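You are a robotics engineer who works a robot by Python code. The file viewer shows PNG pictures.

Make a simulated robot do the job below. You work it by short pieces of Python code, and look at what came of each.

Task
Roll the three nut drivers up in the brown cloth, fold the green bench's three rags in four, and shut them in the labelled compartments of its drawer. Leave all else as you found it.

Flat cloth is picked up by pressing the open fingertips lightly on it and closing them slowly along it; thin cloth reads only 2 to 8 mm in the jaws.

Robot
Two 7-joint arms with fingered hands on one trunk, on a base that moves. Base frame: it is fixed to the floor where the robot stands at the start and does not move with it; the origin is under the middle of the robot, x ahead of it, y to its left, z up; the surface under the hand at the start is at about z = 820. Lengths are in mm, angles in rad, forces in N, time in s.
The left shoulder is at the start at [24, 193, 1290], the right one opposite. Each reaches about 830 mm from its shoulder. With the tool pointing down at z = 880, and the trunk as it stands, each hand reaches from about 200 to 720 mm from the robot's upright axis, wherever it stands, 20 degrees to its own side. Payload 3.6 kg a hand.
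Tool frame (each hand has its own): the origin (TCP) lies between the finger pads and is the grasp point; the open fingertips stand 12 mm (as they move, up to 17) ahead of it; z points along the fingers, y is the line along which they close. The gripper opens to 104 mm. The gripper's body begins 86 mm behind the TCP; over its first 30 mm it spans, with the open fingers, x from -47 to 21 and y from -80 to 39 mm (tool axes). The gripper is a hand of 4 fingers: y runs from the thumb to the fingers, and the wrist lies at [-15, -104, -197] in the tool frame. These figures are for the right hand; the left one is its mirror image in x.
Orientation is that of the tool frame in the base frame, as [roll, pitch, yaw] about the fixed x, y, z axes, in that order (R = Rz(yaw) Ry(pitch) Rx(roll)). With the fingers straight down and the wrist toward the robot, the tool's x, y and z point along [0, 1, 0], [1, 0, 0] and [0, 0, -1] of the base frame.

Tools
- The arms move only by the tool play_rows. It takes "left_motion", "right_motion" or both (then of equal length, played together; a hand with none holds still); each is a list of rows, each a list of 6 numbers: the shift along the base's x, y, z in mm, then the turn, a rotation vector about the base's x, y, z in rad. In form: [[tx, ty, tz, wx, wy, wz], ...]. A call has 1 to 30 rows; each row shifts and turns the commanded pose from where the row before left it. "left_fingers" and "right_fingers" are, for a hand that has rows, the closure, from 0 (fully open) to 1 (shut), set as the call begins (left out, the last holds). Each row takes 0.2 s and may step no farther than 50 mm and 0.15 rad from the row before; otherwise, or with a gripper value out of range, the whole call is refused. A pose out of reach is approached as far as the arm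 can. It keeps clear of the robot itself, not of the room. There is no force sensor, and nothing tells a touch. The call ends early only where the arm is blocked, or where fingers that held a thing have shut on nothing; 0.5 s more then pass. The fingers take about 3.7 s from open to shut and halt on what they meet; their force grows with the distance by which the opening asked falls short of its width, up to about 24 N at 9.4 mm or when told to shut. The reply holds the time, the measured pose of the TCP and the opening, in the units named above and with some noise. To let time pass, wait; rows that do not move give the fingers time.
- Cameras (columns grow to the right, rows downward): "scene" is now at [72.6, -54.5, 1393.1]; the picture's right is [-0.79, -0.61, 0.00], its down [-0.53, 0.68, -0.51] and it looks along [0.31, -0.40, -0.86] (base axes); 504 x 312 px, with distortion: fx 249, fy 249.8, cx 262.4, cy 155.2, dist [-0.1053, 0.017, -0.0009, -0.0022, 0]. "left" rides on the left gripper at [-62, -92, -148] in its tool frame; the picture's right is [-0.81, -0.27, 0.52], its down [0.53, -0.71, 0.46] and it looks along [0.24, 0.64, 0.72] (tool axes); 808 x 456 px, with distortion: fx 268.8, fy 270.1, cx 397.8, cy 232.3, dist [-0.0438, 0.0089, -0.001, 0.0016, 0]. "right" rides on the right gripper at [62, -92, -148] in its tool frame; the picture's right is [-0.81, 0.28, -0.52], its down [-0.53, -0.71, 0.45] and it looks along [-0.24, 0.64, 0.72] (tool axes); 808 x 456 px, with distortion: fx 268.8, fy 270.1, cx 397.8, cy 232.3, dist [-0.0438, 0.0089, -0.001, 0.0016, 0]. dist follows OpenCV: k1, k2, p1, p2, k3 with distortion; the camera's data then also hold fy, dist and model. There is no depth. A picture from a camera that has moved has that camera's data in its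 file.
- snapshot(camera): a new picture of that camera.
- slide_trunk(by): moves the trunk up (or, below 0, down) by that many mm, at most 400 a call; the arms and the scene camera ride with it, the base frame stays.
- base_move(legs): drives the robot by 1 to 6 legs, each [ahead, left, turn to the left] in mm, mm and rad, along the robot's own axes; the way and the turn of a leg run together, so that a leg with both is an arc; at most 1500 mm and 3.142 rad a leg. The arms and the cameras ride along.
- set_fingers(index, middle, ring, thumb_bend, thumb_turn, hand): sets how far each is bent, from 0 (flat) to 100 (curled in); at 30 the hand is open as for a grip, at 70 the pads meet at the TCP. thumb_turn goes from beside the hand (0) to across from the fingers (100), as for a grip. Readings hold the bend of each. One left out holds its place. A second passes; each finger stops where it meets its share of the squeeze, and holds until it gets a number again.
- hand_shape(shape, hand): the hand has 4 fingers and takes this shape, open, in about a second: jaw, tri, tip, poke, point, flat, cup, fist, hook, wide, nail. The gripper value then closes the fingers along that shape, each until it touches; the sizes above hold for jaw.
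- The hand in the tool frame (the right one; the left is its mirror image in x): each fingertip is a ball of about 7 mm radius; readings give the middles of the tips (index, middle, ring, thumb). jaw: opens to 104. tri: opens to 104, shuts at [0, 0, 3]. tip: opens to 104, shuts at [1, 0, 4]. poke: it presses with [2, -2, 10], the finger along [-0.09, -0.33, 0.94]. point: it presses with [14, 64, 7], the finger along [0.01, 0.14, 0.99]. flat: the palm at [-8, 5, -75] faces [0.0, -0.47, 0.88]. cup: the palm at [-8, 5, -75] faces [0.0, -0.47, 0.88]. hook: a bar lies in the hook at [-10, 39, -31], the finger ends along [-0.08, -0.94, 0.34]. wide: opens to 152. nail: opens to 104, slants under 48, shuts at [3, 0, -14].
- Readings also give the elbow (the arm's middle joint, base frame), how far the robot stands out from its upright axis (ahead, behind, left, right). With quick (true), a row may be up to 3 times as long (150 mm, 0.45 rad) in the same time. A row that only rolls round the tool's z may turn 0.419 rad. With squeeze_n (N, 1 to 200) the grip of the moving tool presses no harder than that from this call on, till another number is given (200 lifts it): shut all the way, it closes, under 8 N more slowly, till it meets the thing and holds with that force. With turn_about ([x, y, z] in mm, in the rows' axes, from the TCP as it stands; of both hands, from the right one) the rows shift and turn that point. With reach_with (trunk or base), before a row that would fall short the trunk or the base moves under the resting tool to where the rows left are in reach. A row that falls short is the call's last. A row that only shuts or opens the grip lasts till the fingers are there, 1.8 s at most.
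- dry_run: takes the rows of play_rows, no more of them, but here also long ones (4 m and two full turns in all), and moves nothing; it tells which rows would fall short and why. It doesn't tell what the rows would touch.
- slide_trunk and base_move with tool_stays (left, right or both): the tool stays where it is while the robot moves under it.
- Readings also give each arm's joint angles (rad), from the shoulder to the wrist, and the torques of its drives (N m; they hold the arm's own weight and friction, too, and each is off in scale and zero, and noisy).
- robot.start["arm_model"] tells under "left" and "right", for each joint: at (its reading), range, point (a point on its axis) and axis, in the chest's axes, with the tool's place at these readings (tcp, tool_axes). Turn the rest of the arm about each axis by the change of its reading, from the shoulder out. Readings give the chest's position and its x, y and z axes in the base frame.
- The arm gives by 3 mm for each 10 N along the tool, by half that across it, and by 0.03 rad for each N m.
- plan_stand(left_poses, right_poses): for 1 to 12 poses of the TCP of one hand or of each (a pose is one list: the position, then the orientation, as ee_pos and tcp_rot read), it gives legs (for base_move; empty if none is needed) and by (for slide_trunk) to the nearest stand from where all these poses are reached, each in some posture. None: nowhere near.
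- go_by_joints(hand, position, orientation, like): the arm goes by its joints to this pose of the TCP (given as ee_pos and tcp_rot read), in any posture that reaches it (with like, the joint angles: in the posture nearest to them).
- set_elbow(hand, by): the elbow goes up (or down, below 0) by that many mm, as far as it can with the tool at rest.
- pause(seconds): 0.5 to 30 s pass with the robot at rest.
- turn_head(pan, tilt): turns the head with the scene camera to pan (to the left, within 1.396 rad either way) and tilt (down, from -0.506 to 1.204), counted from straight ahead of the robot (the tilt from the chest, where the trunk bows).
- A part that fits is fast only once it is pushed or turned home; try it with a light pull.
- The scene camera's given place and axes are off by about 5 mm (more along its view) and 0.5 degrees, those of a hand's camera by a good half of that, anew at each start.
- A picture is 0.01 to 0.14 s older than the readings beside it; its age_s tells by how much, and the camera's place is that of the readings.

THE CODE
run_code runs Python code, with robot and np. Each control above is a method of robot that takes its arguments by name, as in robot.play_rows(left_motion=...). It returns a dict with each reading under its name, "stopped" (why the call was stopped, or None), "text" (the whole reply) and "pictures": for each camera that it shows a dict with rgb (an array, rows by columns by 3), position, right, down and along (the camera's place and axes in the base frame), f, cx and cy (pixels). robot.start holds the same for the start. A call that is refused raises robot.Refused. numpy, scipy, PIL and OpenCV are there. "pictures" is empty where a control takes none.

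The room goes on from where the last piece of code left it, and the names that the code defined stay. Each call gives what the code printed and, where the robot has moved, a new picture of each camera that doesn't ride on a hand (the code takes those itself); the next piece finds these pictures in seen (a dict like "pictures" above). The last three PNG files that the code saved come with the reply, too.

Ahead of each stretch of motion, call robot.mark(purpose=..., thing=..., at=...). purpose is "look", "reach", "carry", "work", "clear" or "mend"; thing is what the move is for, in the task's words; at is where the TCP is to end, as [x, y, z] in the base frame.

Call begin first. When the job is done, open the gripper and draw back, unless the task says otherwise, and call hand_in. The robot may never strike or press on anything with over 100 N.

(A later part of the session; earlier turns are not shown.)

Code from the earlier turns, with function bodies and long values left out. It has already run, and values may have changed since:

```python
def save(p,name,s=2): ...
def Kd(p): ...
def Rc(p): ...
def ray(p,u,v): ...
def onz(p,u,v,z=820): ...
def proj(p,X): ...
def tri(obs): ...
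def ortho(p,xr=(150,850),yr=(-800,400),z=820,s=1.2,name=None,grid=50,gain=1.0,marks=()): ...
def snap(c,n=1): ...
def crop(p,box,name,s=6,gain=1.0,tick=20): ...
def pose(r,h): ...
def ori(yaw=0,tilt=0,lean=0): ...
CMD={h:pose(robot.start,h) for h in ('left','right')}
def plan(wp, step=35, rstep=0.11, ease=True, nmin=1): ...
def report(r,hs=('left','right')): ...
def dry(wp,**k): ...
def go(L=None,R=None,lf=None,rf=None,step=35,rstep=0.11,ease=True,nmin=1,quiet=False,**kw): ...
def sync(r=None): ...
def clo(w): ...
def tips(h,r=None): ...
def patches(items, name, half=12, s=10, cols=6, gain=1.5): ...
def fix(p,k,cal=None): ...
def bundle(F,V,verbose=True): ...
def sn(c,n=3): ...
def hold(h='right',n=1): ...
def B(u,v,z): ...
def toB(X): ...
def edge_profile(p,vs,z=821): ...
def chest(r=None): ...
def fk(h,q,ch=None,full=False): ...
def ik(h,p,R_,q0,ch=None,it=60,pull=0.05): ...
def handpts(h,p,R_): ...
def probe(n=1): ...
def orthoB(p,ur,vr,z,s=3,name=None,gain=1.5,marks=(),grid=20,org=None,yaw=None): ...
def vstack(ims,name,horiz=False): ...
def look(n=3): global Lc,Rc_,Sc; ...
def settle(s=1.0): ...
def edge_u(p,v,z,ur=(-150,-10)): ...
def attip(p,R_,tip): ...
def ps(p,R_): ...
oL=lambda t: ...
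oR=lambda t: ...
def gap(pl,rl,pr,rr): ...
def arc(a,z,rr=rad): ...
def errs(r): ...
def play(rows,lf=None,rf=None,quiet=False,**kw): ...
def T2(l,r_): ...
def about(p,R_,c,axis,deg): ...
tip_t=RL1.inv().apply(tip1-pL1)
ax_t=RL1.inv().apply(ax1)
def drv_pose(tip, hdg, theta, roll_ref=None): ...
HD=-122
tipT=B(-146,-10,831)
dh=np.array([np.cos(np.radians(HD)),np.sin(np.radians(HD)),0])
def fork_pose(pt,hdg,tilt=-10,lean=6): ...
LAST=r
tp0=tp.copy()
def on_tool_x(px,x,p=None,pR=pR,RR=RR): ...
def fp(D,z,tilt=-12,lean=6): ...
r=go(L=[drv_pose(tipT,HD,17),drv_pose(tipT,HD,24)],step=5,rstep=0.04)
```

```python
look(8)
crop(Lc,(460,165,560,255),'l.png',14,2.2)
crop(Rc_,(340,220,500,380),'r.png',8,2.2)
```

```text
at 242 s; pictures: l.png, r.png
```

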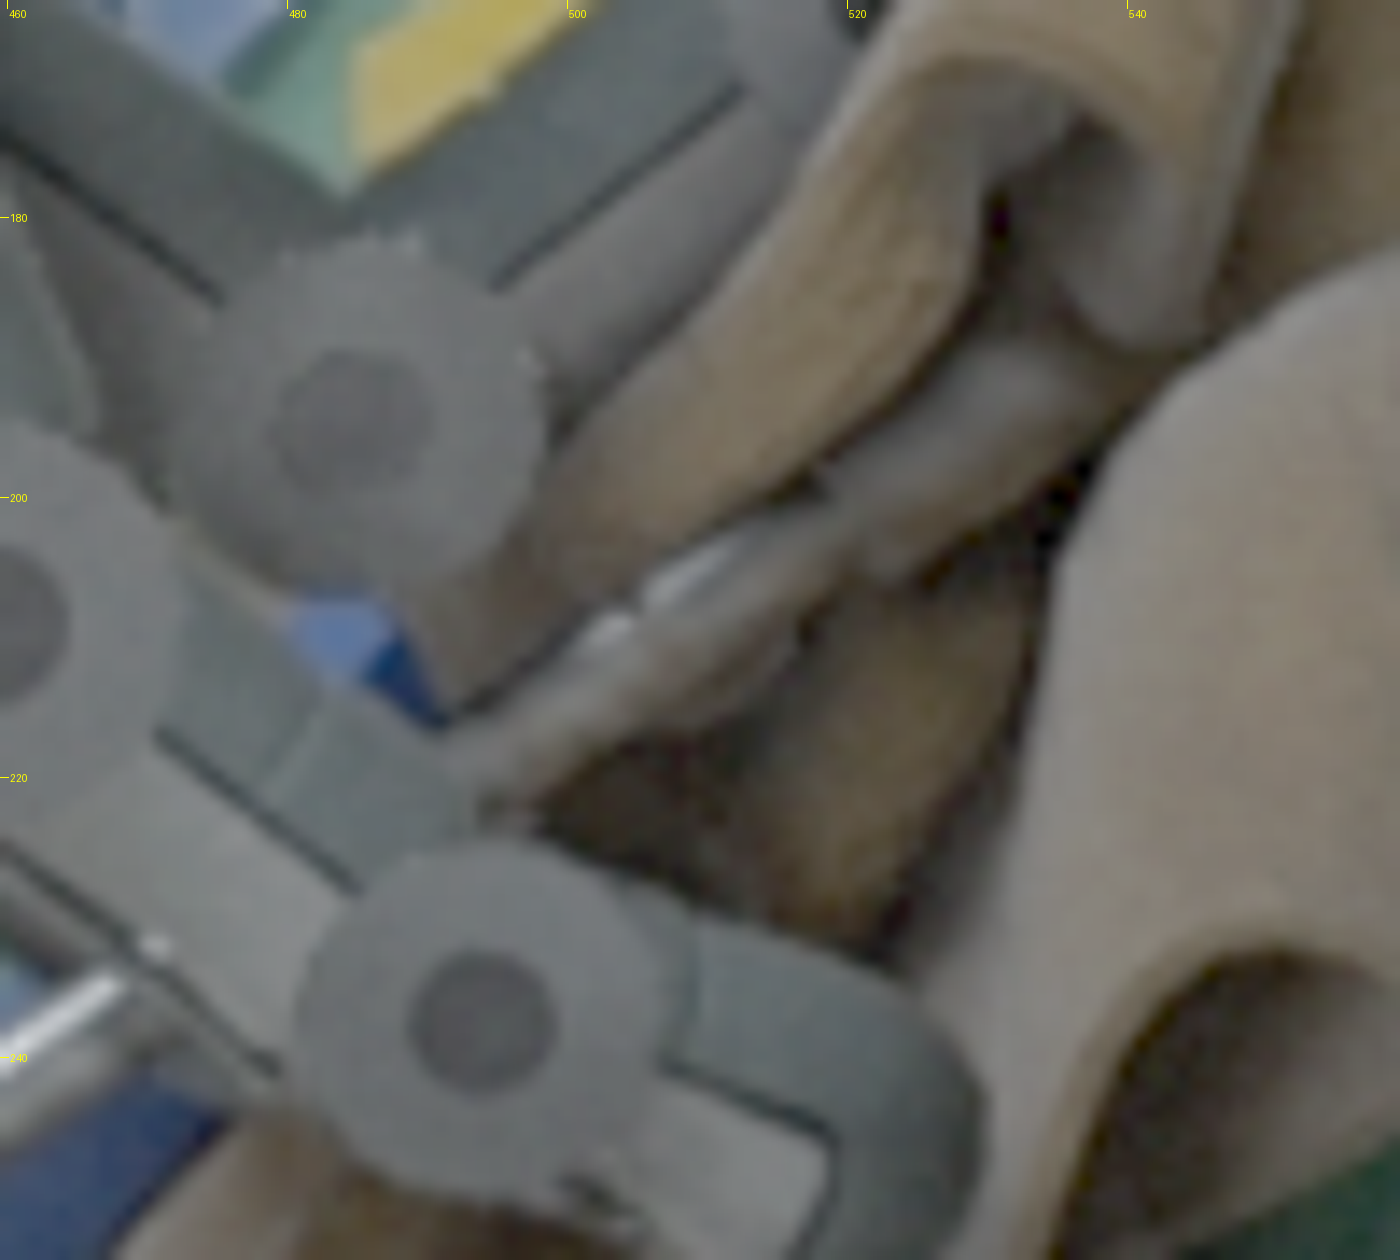

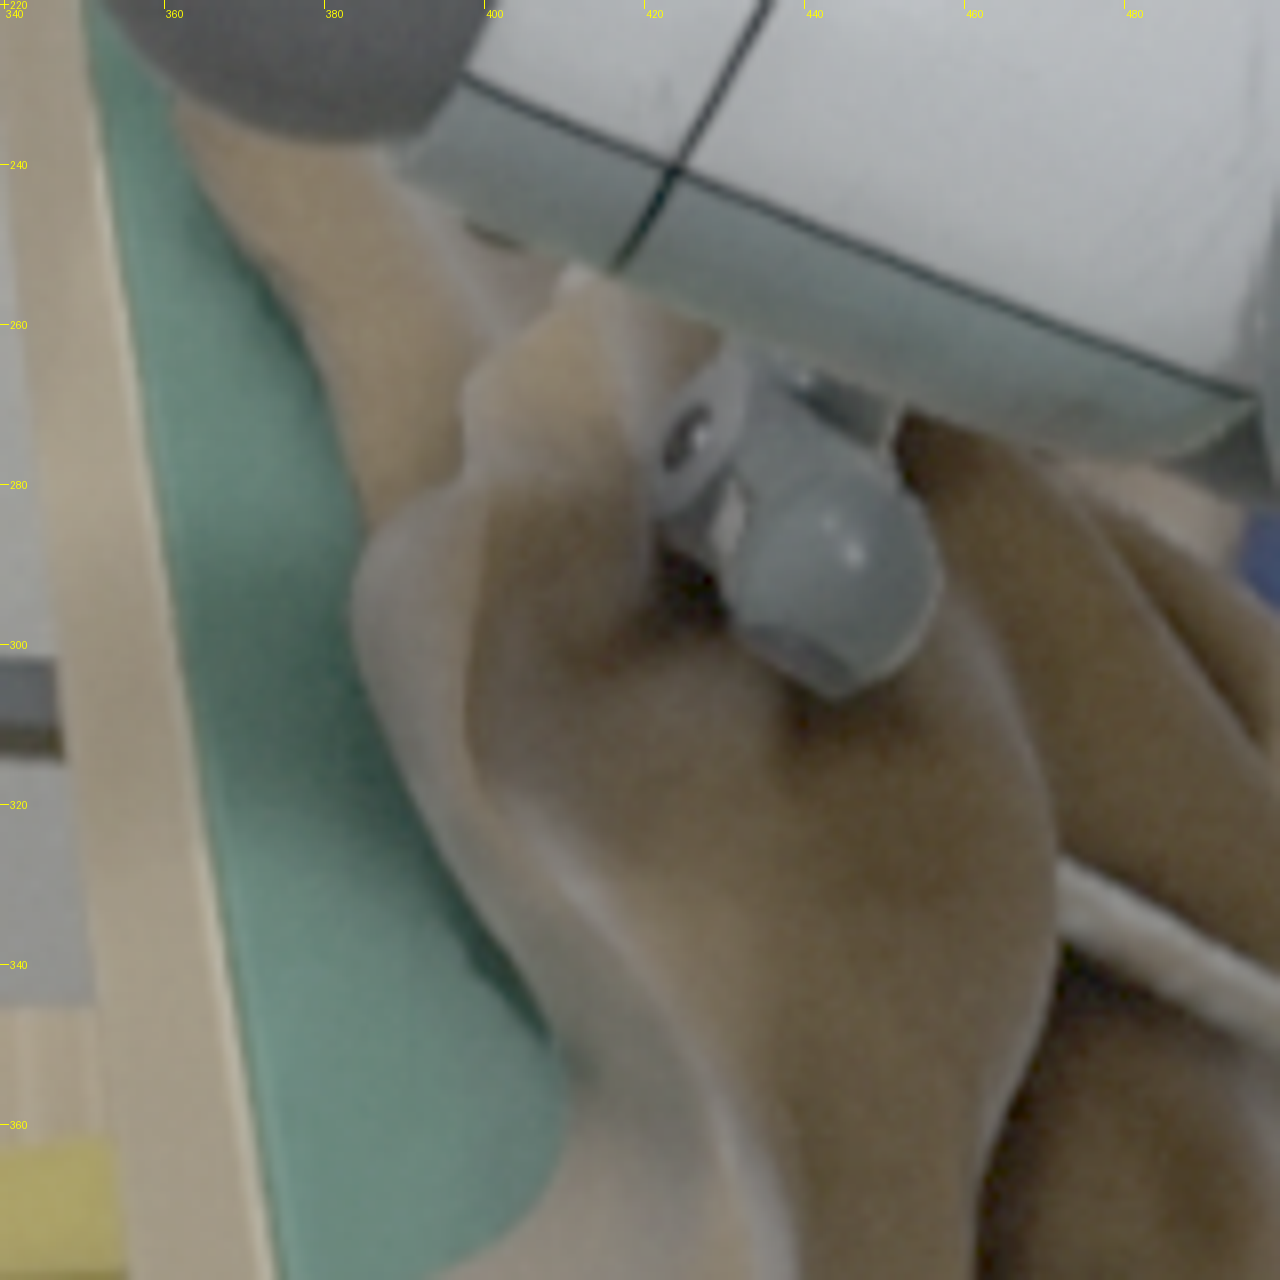

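```python
r=robot.set_fingers(middle=100,hand='right'); LAST=r; print(r['right_bend'])
print(gap(*drv_pose(tipT,HD,35),*pose(r,'right')))
robot.mark(purpose='mend',thing='red nut driver (lever out of the pinned cloth)',at=[float(x) for x in drv_pose(tipT,HD,35)[0]])
r=go(L=[drv_pose(tipT,HD,30),drv_pose(tipT,HD,35)],step=5,rstep=0.04)
report(r,('right',))
look(6)
crop(Lc,(380,80,640,330),'l.png',5,1.8)
crop(Lc,(460,165,560,255),'l2.png',14,2.2)
```

```text
[48.0, 98.0, 48.0, 2.0, 5.0]
(np.float64(41.0), np.float64(196.0))
left pos [390.3  74.3 899. ] err [0.2 0.4 0.1] rerr [-0.1 -0.4  0.2] w 7.3 bend [65.0, 67.0, 68.0, 65.0, 100.0] elbow [-41.0, 323.0, 1008.0]
["left joints allow a turn about the tool's z of: [4.189, -0.524]"]
right pos [335.1   4.5 821.2] err [1.2 1.  9.7] rerr [ 1.4 -1.6  0. ] w 143.1 bend [48.0, 100.0, 48.0, 2.0, 5.0] elbow [90.0, -347.0, 1031.0]
["left joints allow a turn about the tool's z of: [4.189, -0.524]"]
at 248 s; pictures: scene, l.png, l2.png
```

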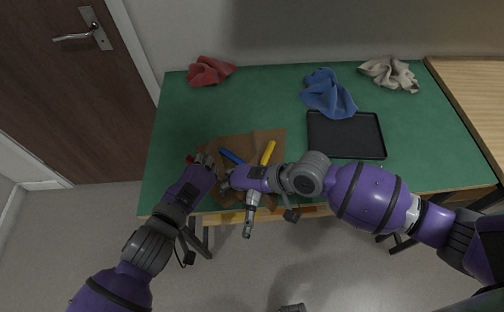

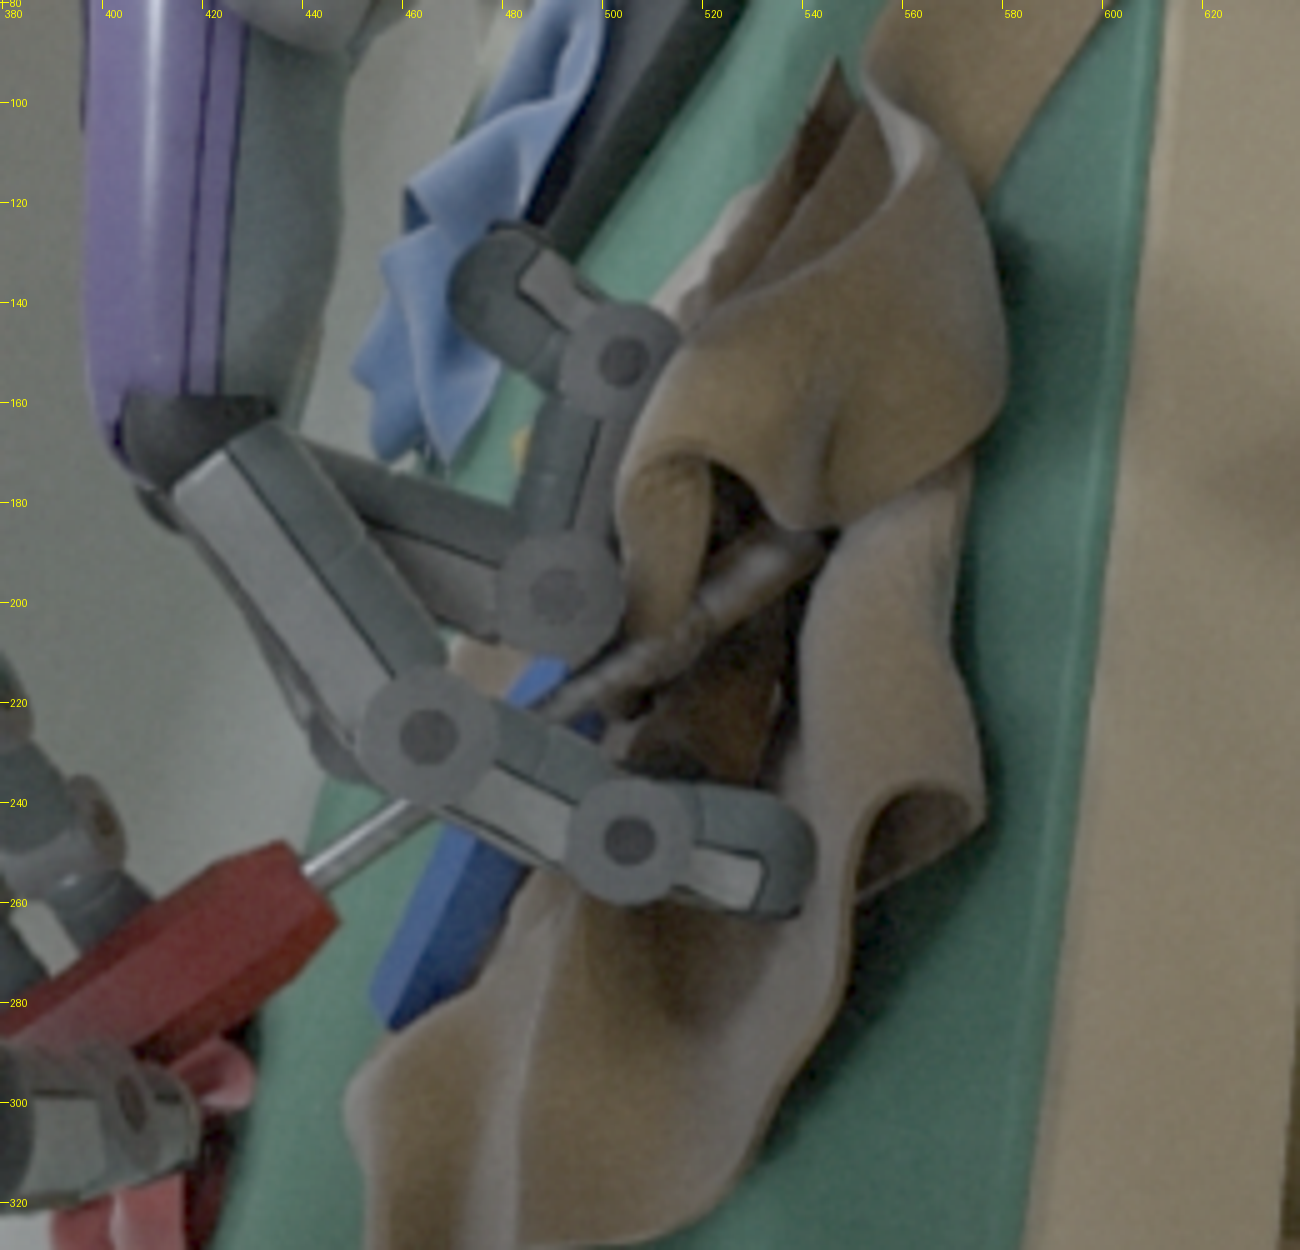

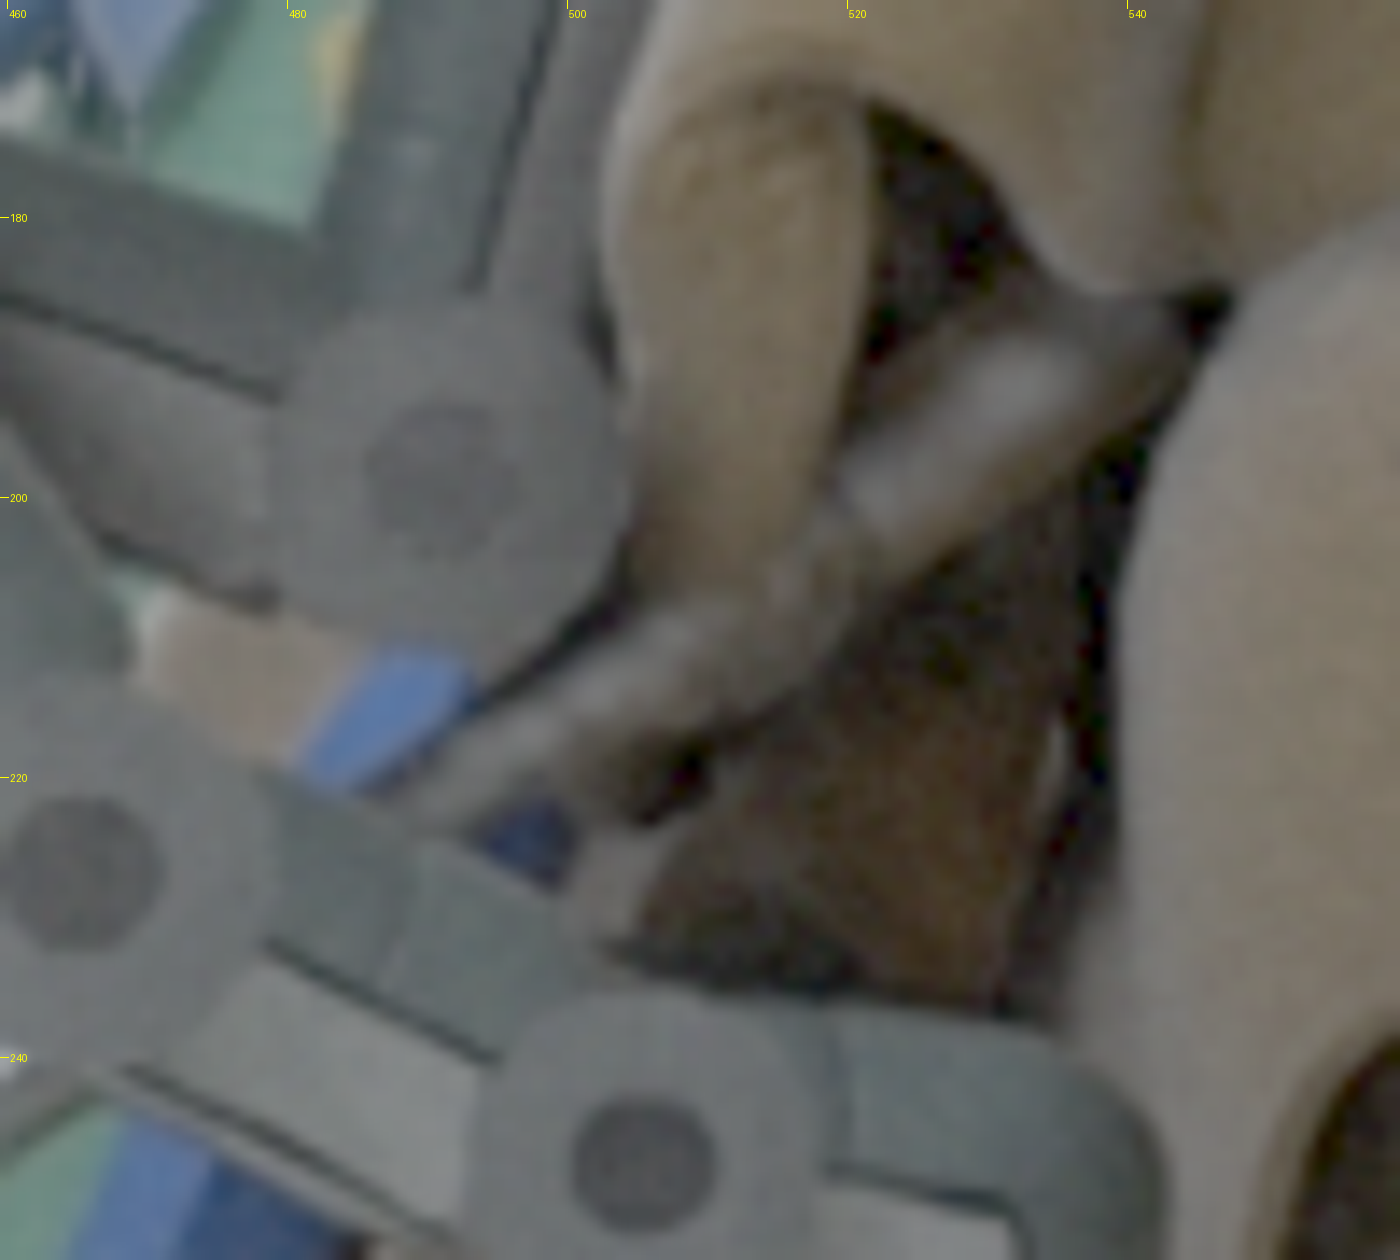

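```python
HD2=-160; dh2=np.array([np.cos(np.radians(HD2)),np.sin(np.radians(HD2)),0]); nr2=np.array([-dh2[1],dh2[0],0])  # to the driver's left = robot's right?
print(dh2,nr2)
tip2=B(-118,58,836)
wpL=[drv_pose(tipT+np.array([0,0,6]),HD,22),drv_pose(B(-132,22,846),-140,10),drv_pose(tip2,HD2,10)]
def row_pose(pt,yaw,tilt=-12,lean=5):
    R_=ori(yaw,tilt,lean); return np.array(pt)-R_.apply([-11,37,2.7]),R_
yawP=HD2+270
q=tip2-20*dh2+40*nr2; q[2]=880
hov=row_pose(q,yawP)
p_up=fp(39,850)[0]
wpR=[(p_up,fp(39,850)[1]),row_pose(B(-118,-10,880),85),hov]
print(toB(hov[0]))
dry({'left':wpL,'right':wpR})
for a,b in zip(wpL,wpR): print(gap(*a,*b))
q=tip2-20*dh2+17*nr2; q[2]=830
dry({'left':wpL+[drv_pose(tip2+25*dh2,HD2,30),drv_pose(tip2+25*dh2,HD2,55)],'right':wpR+[row_pose(q,yawP),row_pose(q,yawP)]})
print(gap(*drv_pose(tip2+25*dh2,HD2,55),*row_pose(q,yawP)))
```

```text
[-0.93969262 -0.34202014  0.        ] [ 0.34202014 -0.93969262  0.        ]
[-74.46304924  -6.12413484 875.87597915]
dry 12 every row is in reach
left fingertips at the last pose, as now bent (base frame): [[477.0, 84.0, 862.0], [495.0, 90.0, 866.0], [510.0, 97.0, 871.0], [482.0, 108.0, 844.0]]
right fingertips at the last pose, as now bent (base frame): [[395.0, 22.0, 880.0], [433.0, -22.0, 930.0], [427.0, 35.0, 881.0], [342.0, -103.0, 961.0]]
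(np.float64(53.0), np.float64(215.0))
(np.float64(108.0), np.float64(371.0))
(np.float64(75.0), np.float64(402.0))
dry 21 every row is in reach
left fingertips at the last pose, as now bent (base frame): [[408.0, 60.0, 925.0], [419.0, 63.0, 942.0], [425.0, 67.0, 957.0], [422.0, 86.0, 922.0]]
right fingertips at the last pose, as now bent (base frame): [[387.0, 44.0, 830.0], [425.0, -1.0, 880.0], [419.0, 56.0, 831.0], [334.0, -81.0, 911.0]]
(np.float64(33.0), np.float64(353.0))
at 252 s; pictures: scene
```

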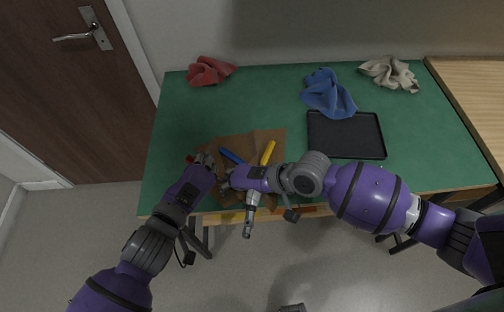

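```python
robot.mark(purpose='mend',thing='red nut driver (draw the caught cloth out taut)',at=[float(x) for x in wpL[-1][0]])
r=go(L=[wpL[0]],R=[(fp(39,862)[0],fp(39,862)[1])],step=10,rstep=0.06,quiet=True)
r=robot.set_fingers(middle=47,hand='right'); LAST=r
r=go(L=wpL[1:],R=wpR[1:],step=14,rstep=0.1)
look(3)
crop(Lc,(330,40,700,400),'l.png',4,1.8)
crop(Rc_,(200,100,600,456),'r.png',3,2.0)
crop(Sc,(170,100,320,230),'s.png',8,1.6)
```

```text
left pos [482.9  98.3 858. ] err [-0.2 -0.2 -0.8] rerr [-0.   0.1 -0. ] w 7.0 bend [65.0, 67.0, 69.0, 65.0, 100.0] elbow [198.0, 354.0, 1104.0]
right pos [413.5  -9.8 875.4] err [ 0.2 -0.6 -0.5] rerr [ 0.1 -0.2  0.1] w 144.2 bend [47.0, 50.0, 47.0, 2.0, 5.0] elbow [241.0, -267.0, 1098.0]
["left joints allow a turn about the tool's z of: [3.84, -2.269]", "right joints allow a turn about the tool's z of: [2.967, -0.698]"]
at 258 s; pictures: scene, l.png, r.png, s.png
```

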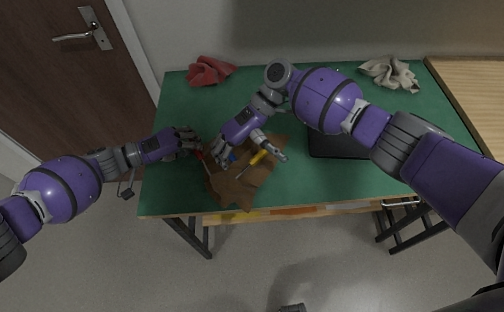

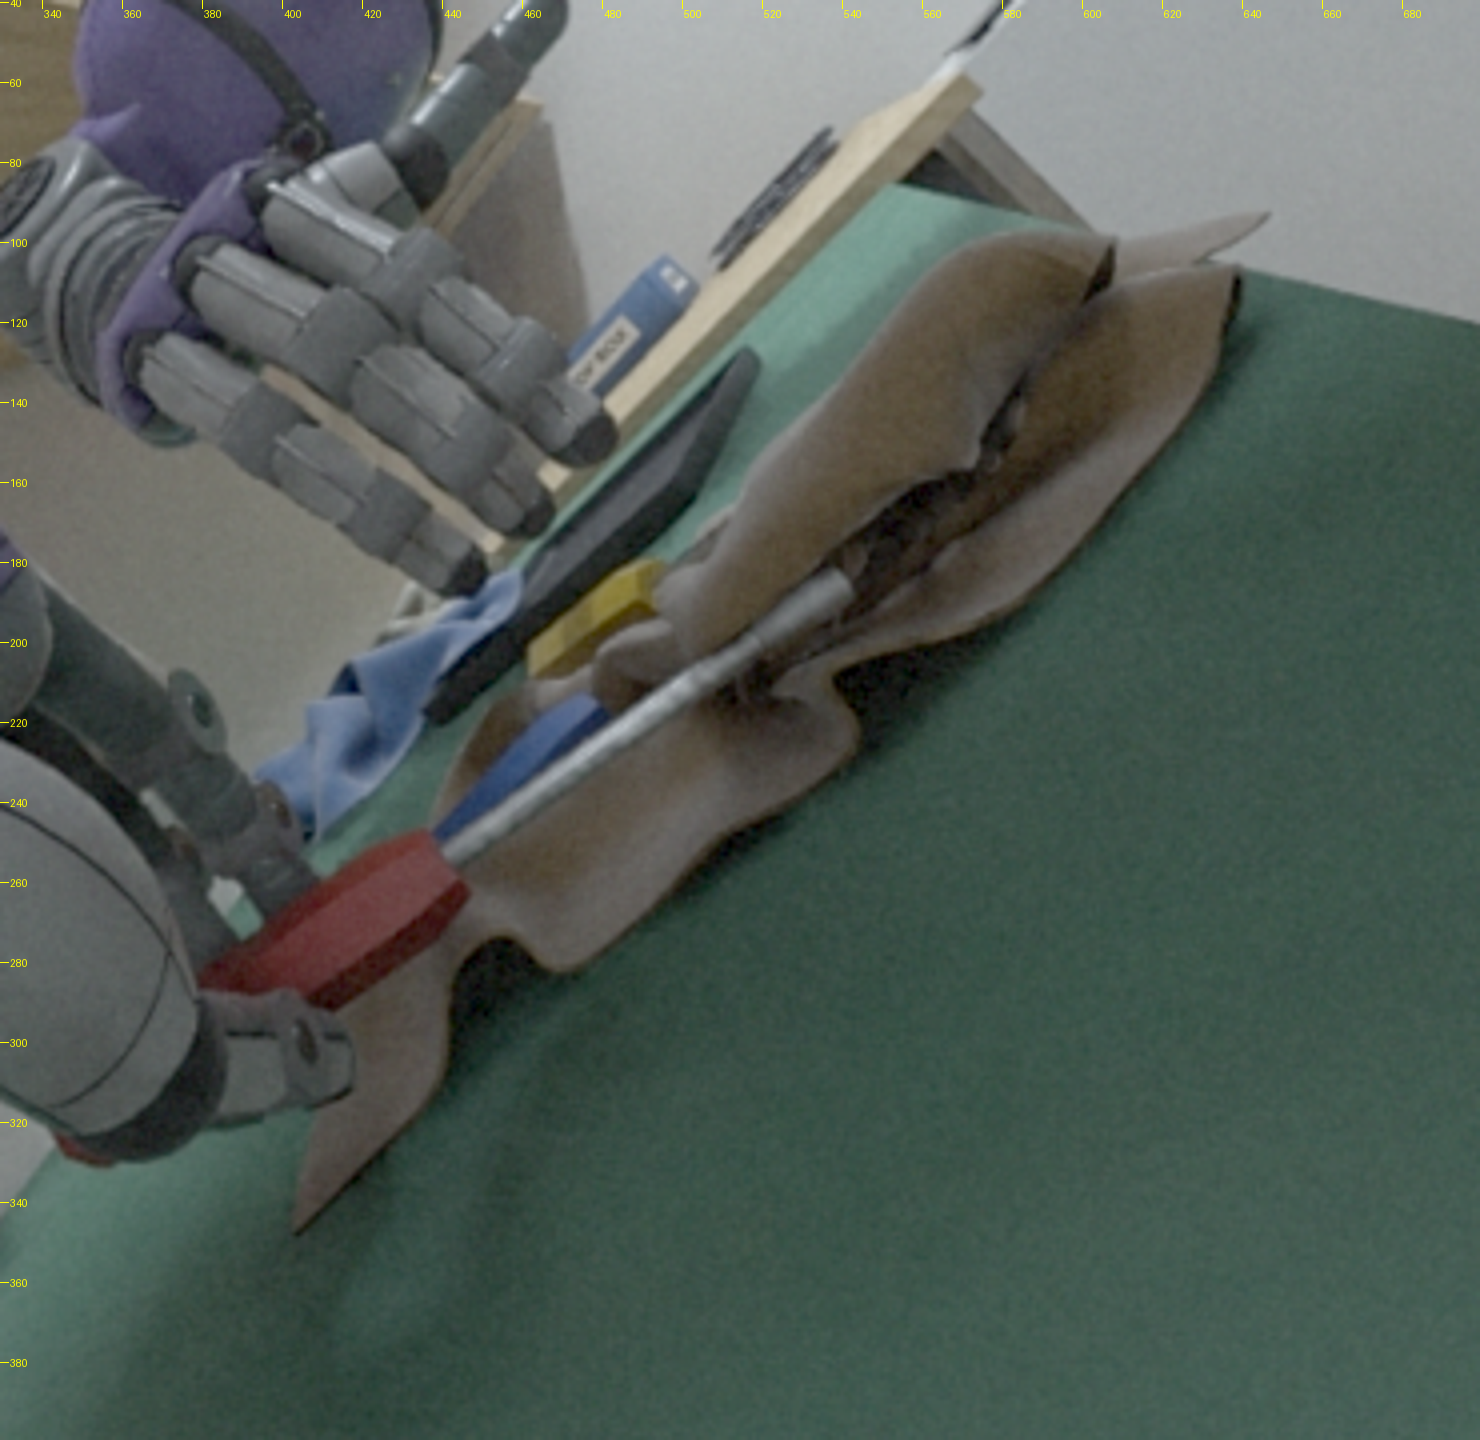

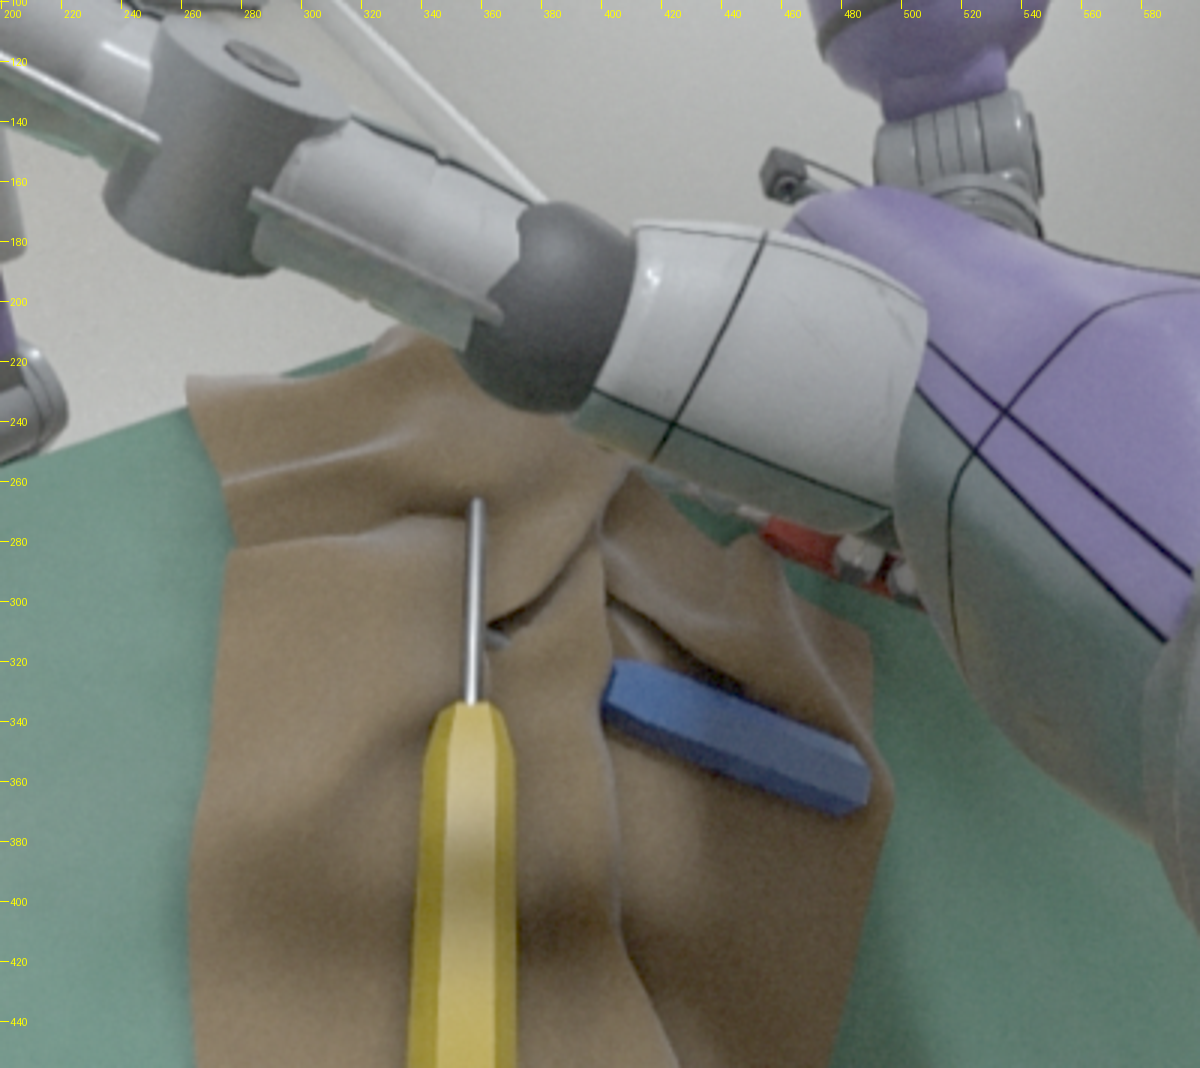

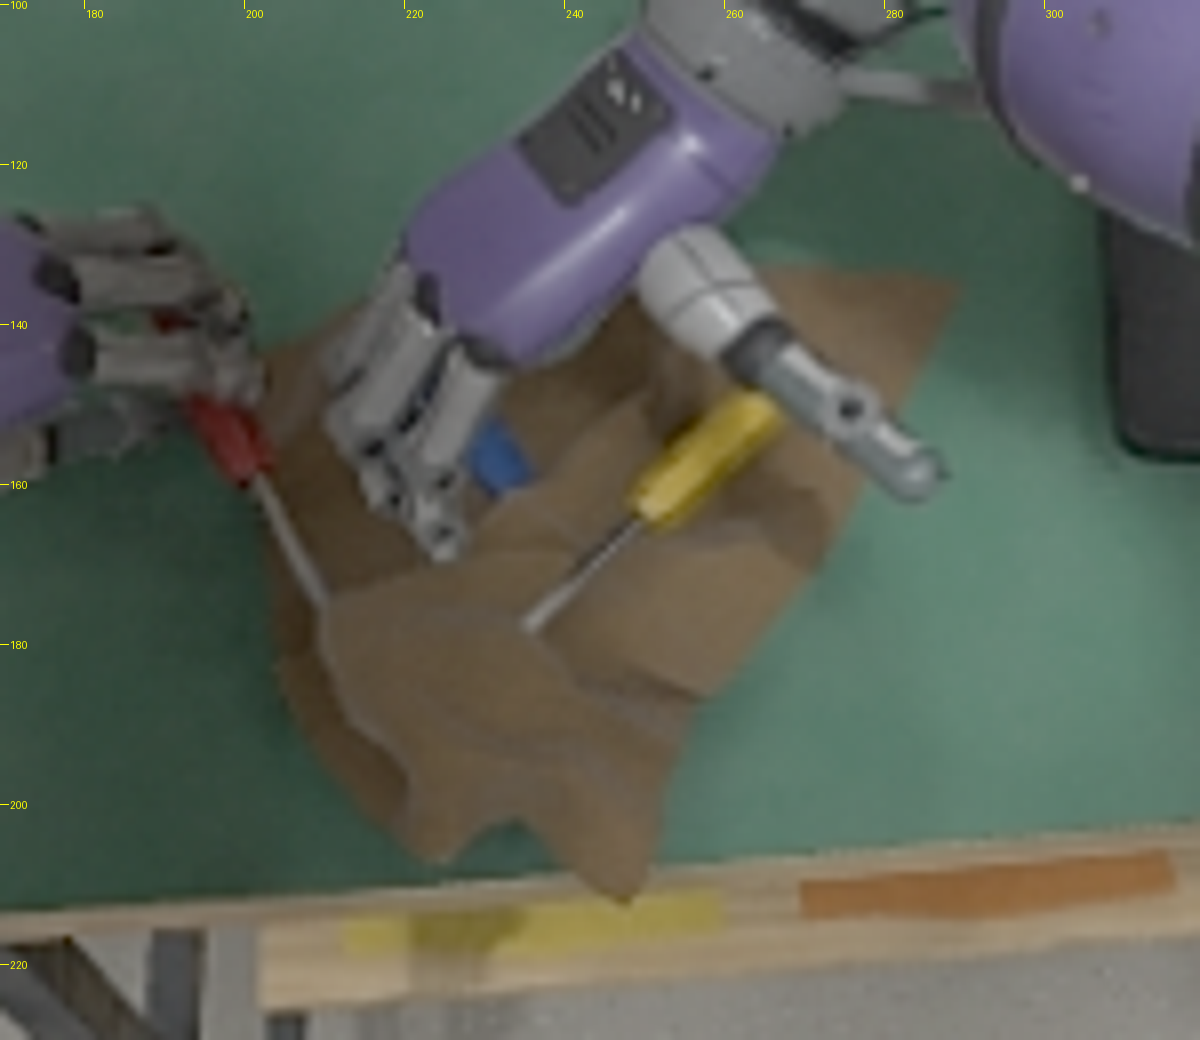

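```python
look(6)
pT_,RT_=CMD['left']; tp=pT_+RT_.apply(tip_t); a2=RT_.apply(ax_t)
st=tp-24*a2
mk=[tp,st]+[st+15*nr2+k*17*dh2 for k in (-1,0,1)]
a=orthoB(Sc,(-200,20),(-90,130),838,4,None,1.8,marks=mk)
b=orthoB(Rc_,(-200,20),(-90,130),838,4,None,2.0,marks=mk)
vstack([a,b],'o.png',True)
crop(Lc,(460,160,580,250),'l.png',12,2.4)
Y=tri([(Sc,235,178),(Rc_,358.5,265)]); print('yellow entry',toB(Y[0]),Y[1])
Y=tri([(Sc,250,164),(Rc_,356,334)]); print('yellow junction',toB(Y[0]),Y[1])
print(toB(st))
```

```text
yellow entry [-109.95057238    3.5076638   842.95071342] [0.0, 0.0]
yellow junction [-69.56899786 -35.86293043 838.95269827] [0.2, 0.2]
[-96.99718864  68.84035929 840.16755626]
at 258 s; pictures: o.png, l.png
```

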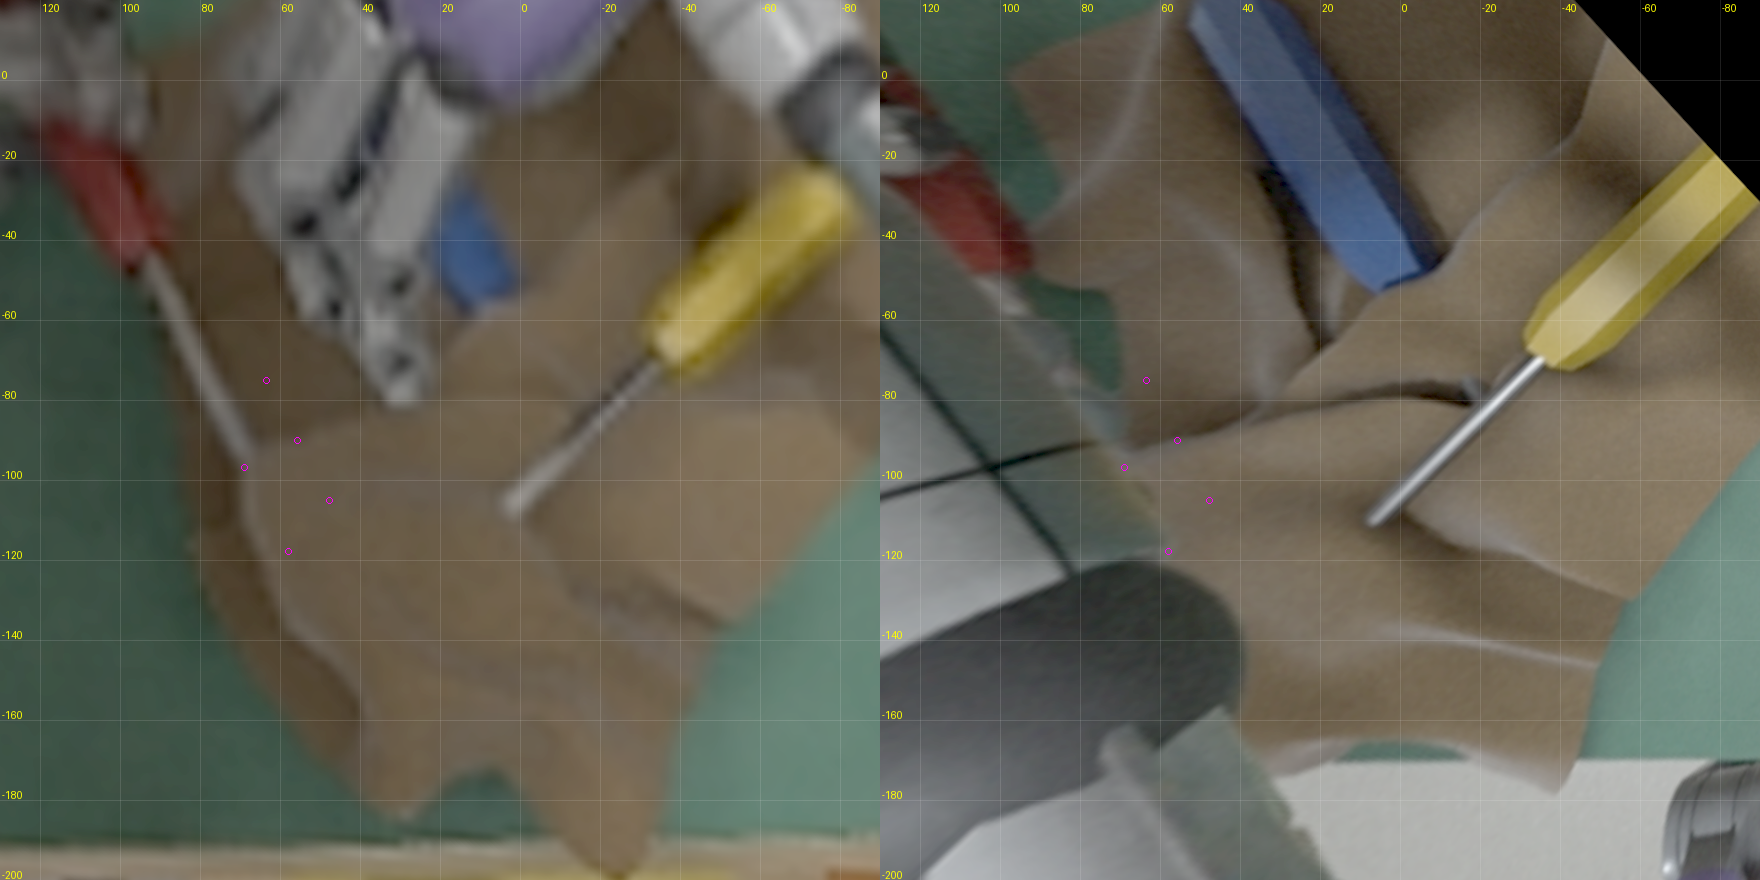

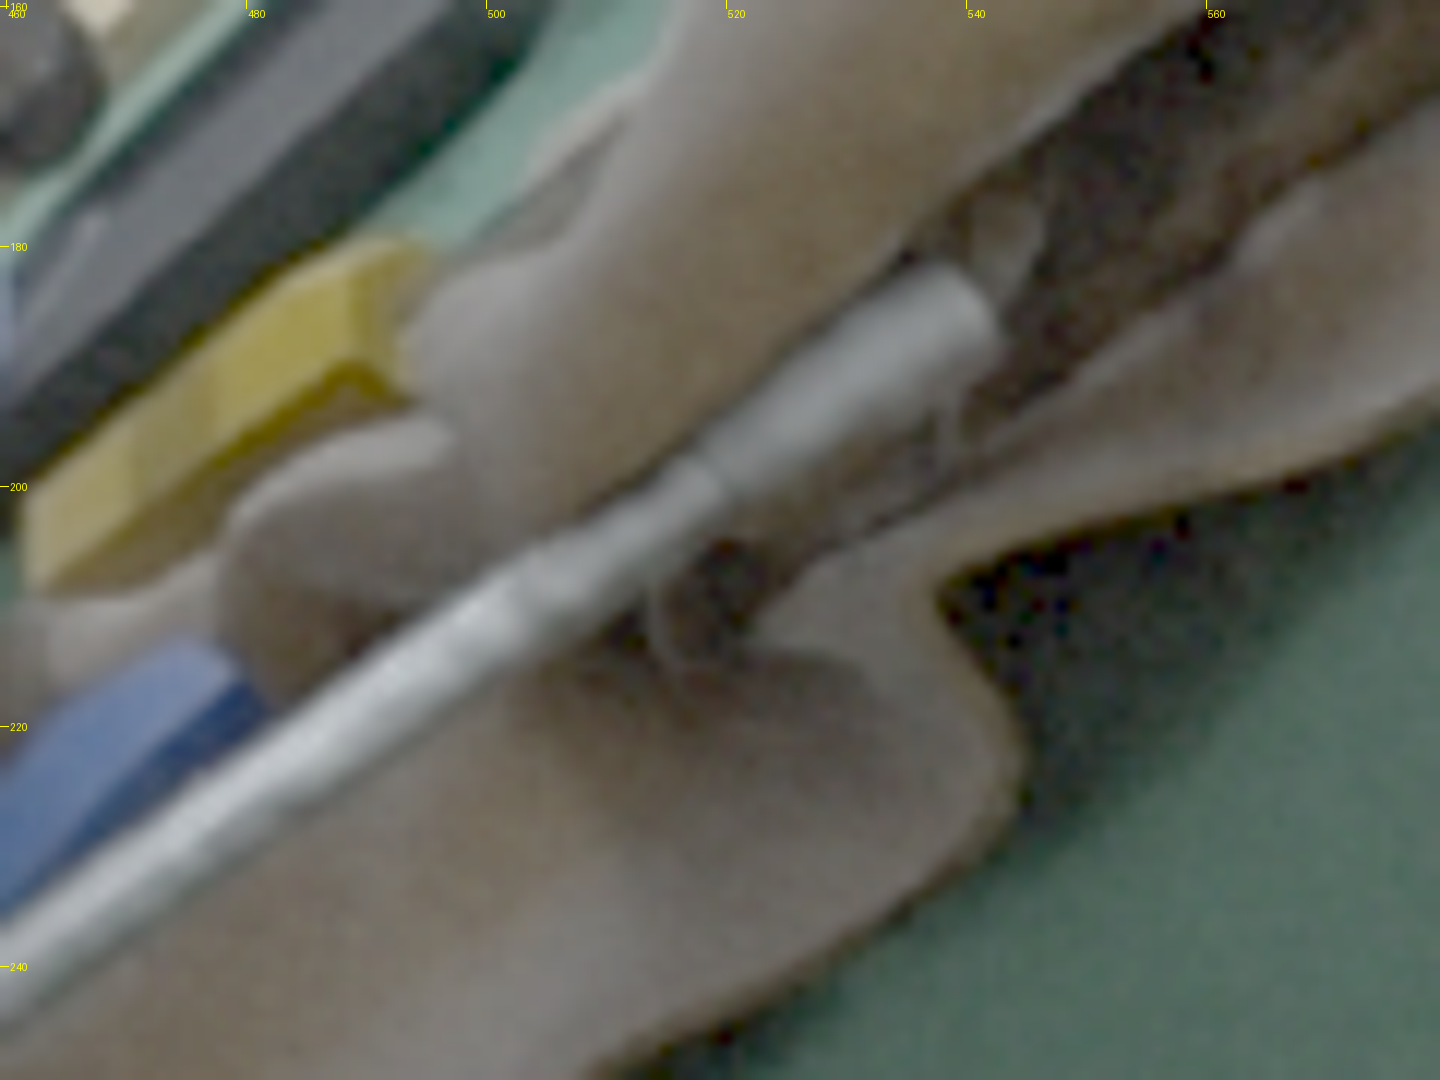

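```python
tip3=tip2+25*dh2; tip3[2]=834
q=st+16*nr2+8*dh2; q[2]=858
robot.mark(purpose='mend',thing='red nut driver (slide the loop up its shaft)',at=[float(x) for x in drv_pose(tip3,HD2,10)[0]])
r=go(L=[drv_pose(tip3,HD2,10)],R=[row_pose(q,yawP)],step=8,rstep=0.1)
print(r['right_fingertips'])
look(5)
pT_,RT_=CMD['left']; tp=pT_+RT_.apply(tip_t); a2=RT_.apply(ax_t)
print([ (s,proj(Lc,tp-s*a2).round()) for s in (20,30,40,50)])
crop(Lc,(420,120,600,280),'l.png',8,2.2)
crop(Sc,(170,120,280,220),'s.png',10,1.6)
```

```text
left pos [459.8  90.1 856. ] err [ 0.2  0.2 -0.8] rerr [0.1 0.1 0. ] w 7.0 bend [65.0, 67.0, 69.0, 65.0, 100.0] elbow [183.0, 370.0, 1103.0]
right pos [401.   11.8 853.5] err [ 0.  -0.  -0.4] rerr [ 0.2 -0.3  0. ] w 144.2 bend [47.0, 48.0, 47.0, 2.0, 5.0] elbow [235.0, -253.0, 1087.0]
["left joints allow a turn about the tool's z of: [3.665, -1.92]", "right joints allow a turn about the tool's z of: [3.316, -0.698]"]
[[6.0, 37.3, 4.1], [-11.0, 38.1, 3.5], [-28.4, 37.4, 1.1], [107.2, -43.2, -87.9]]
[(20, array([512., 204.])), (30, array([499., 213.])), (40, array([486., 223.])), (50, array([473., 232.]))]
at 261 s; pictures: scene, l.png, s.png
```

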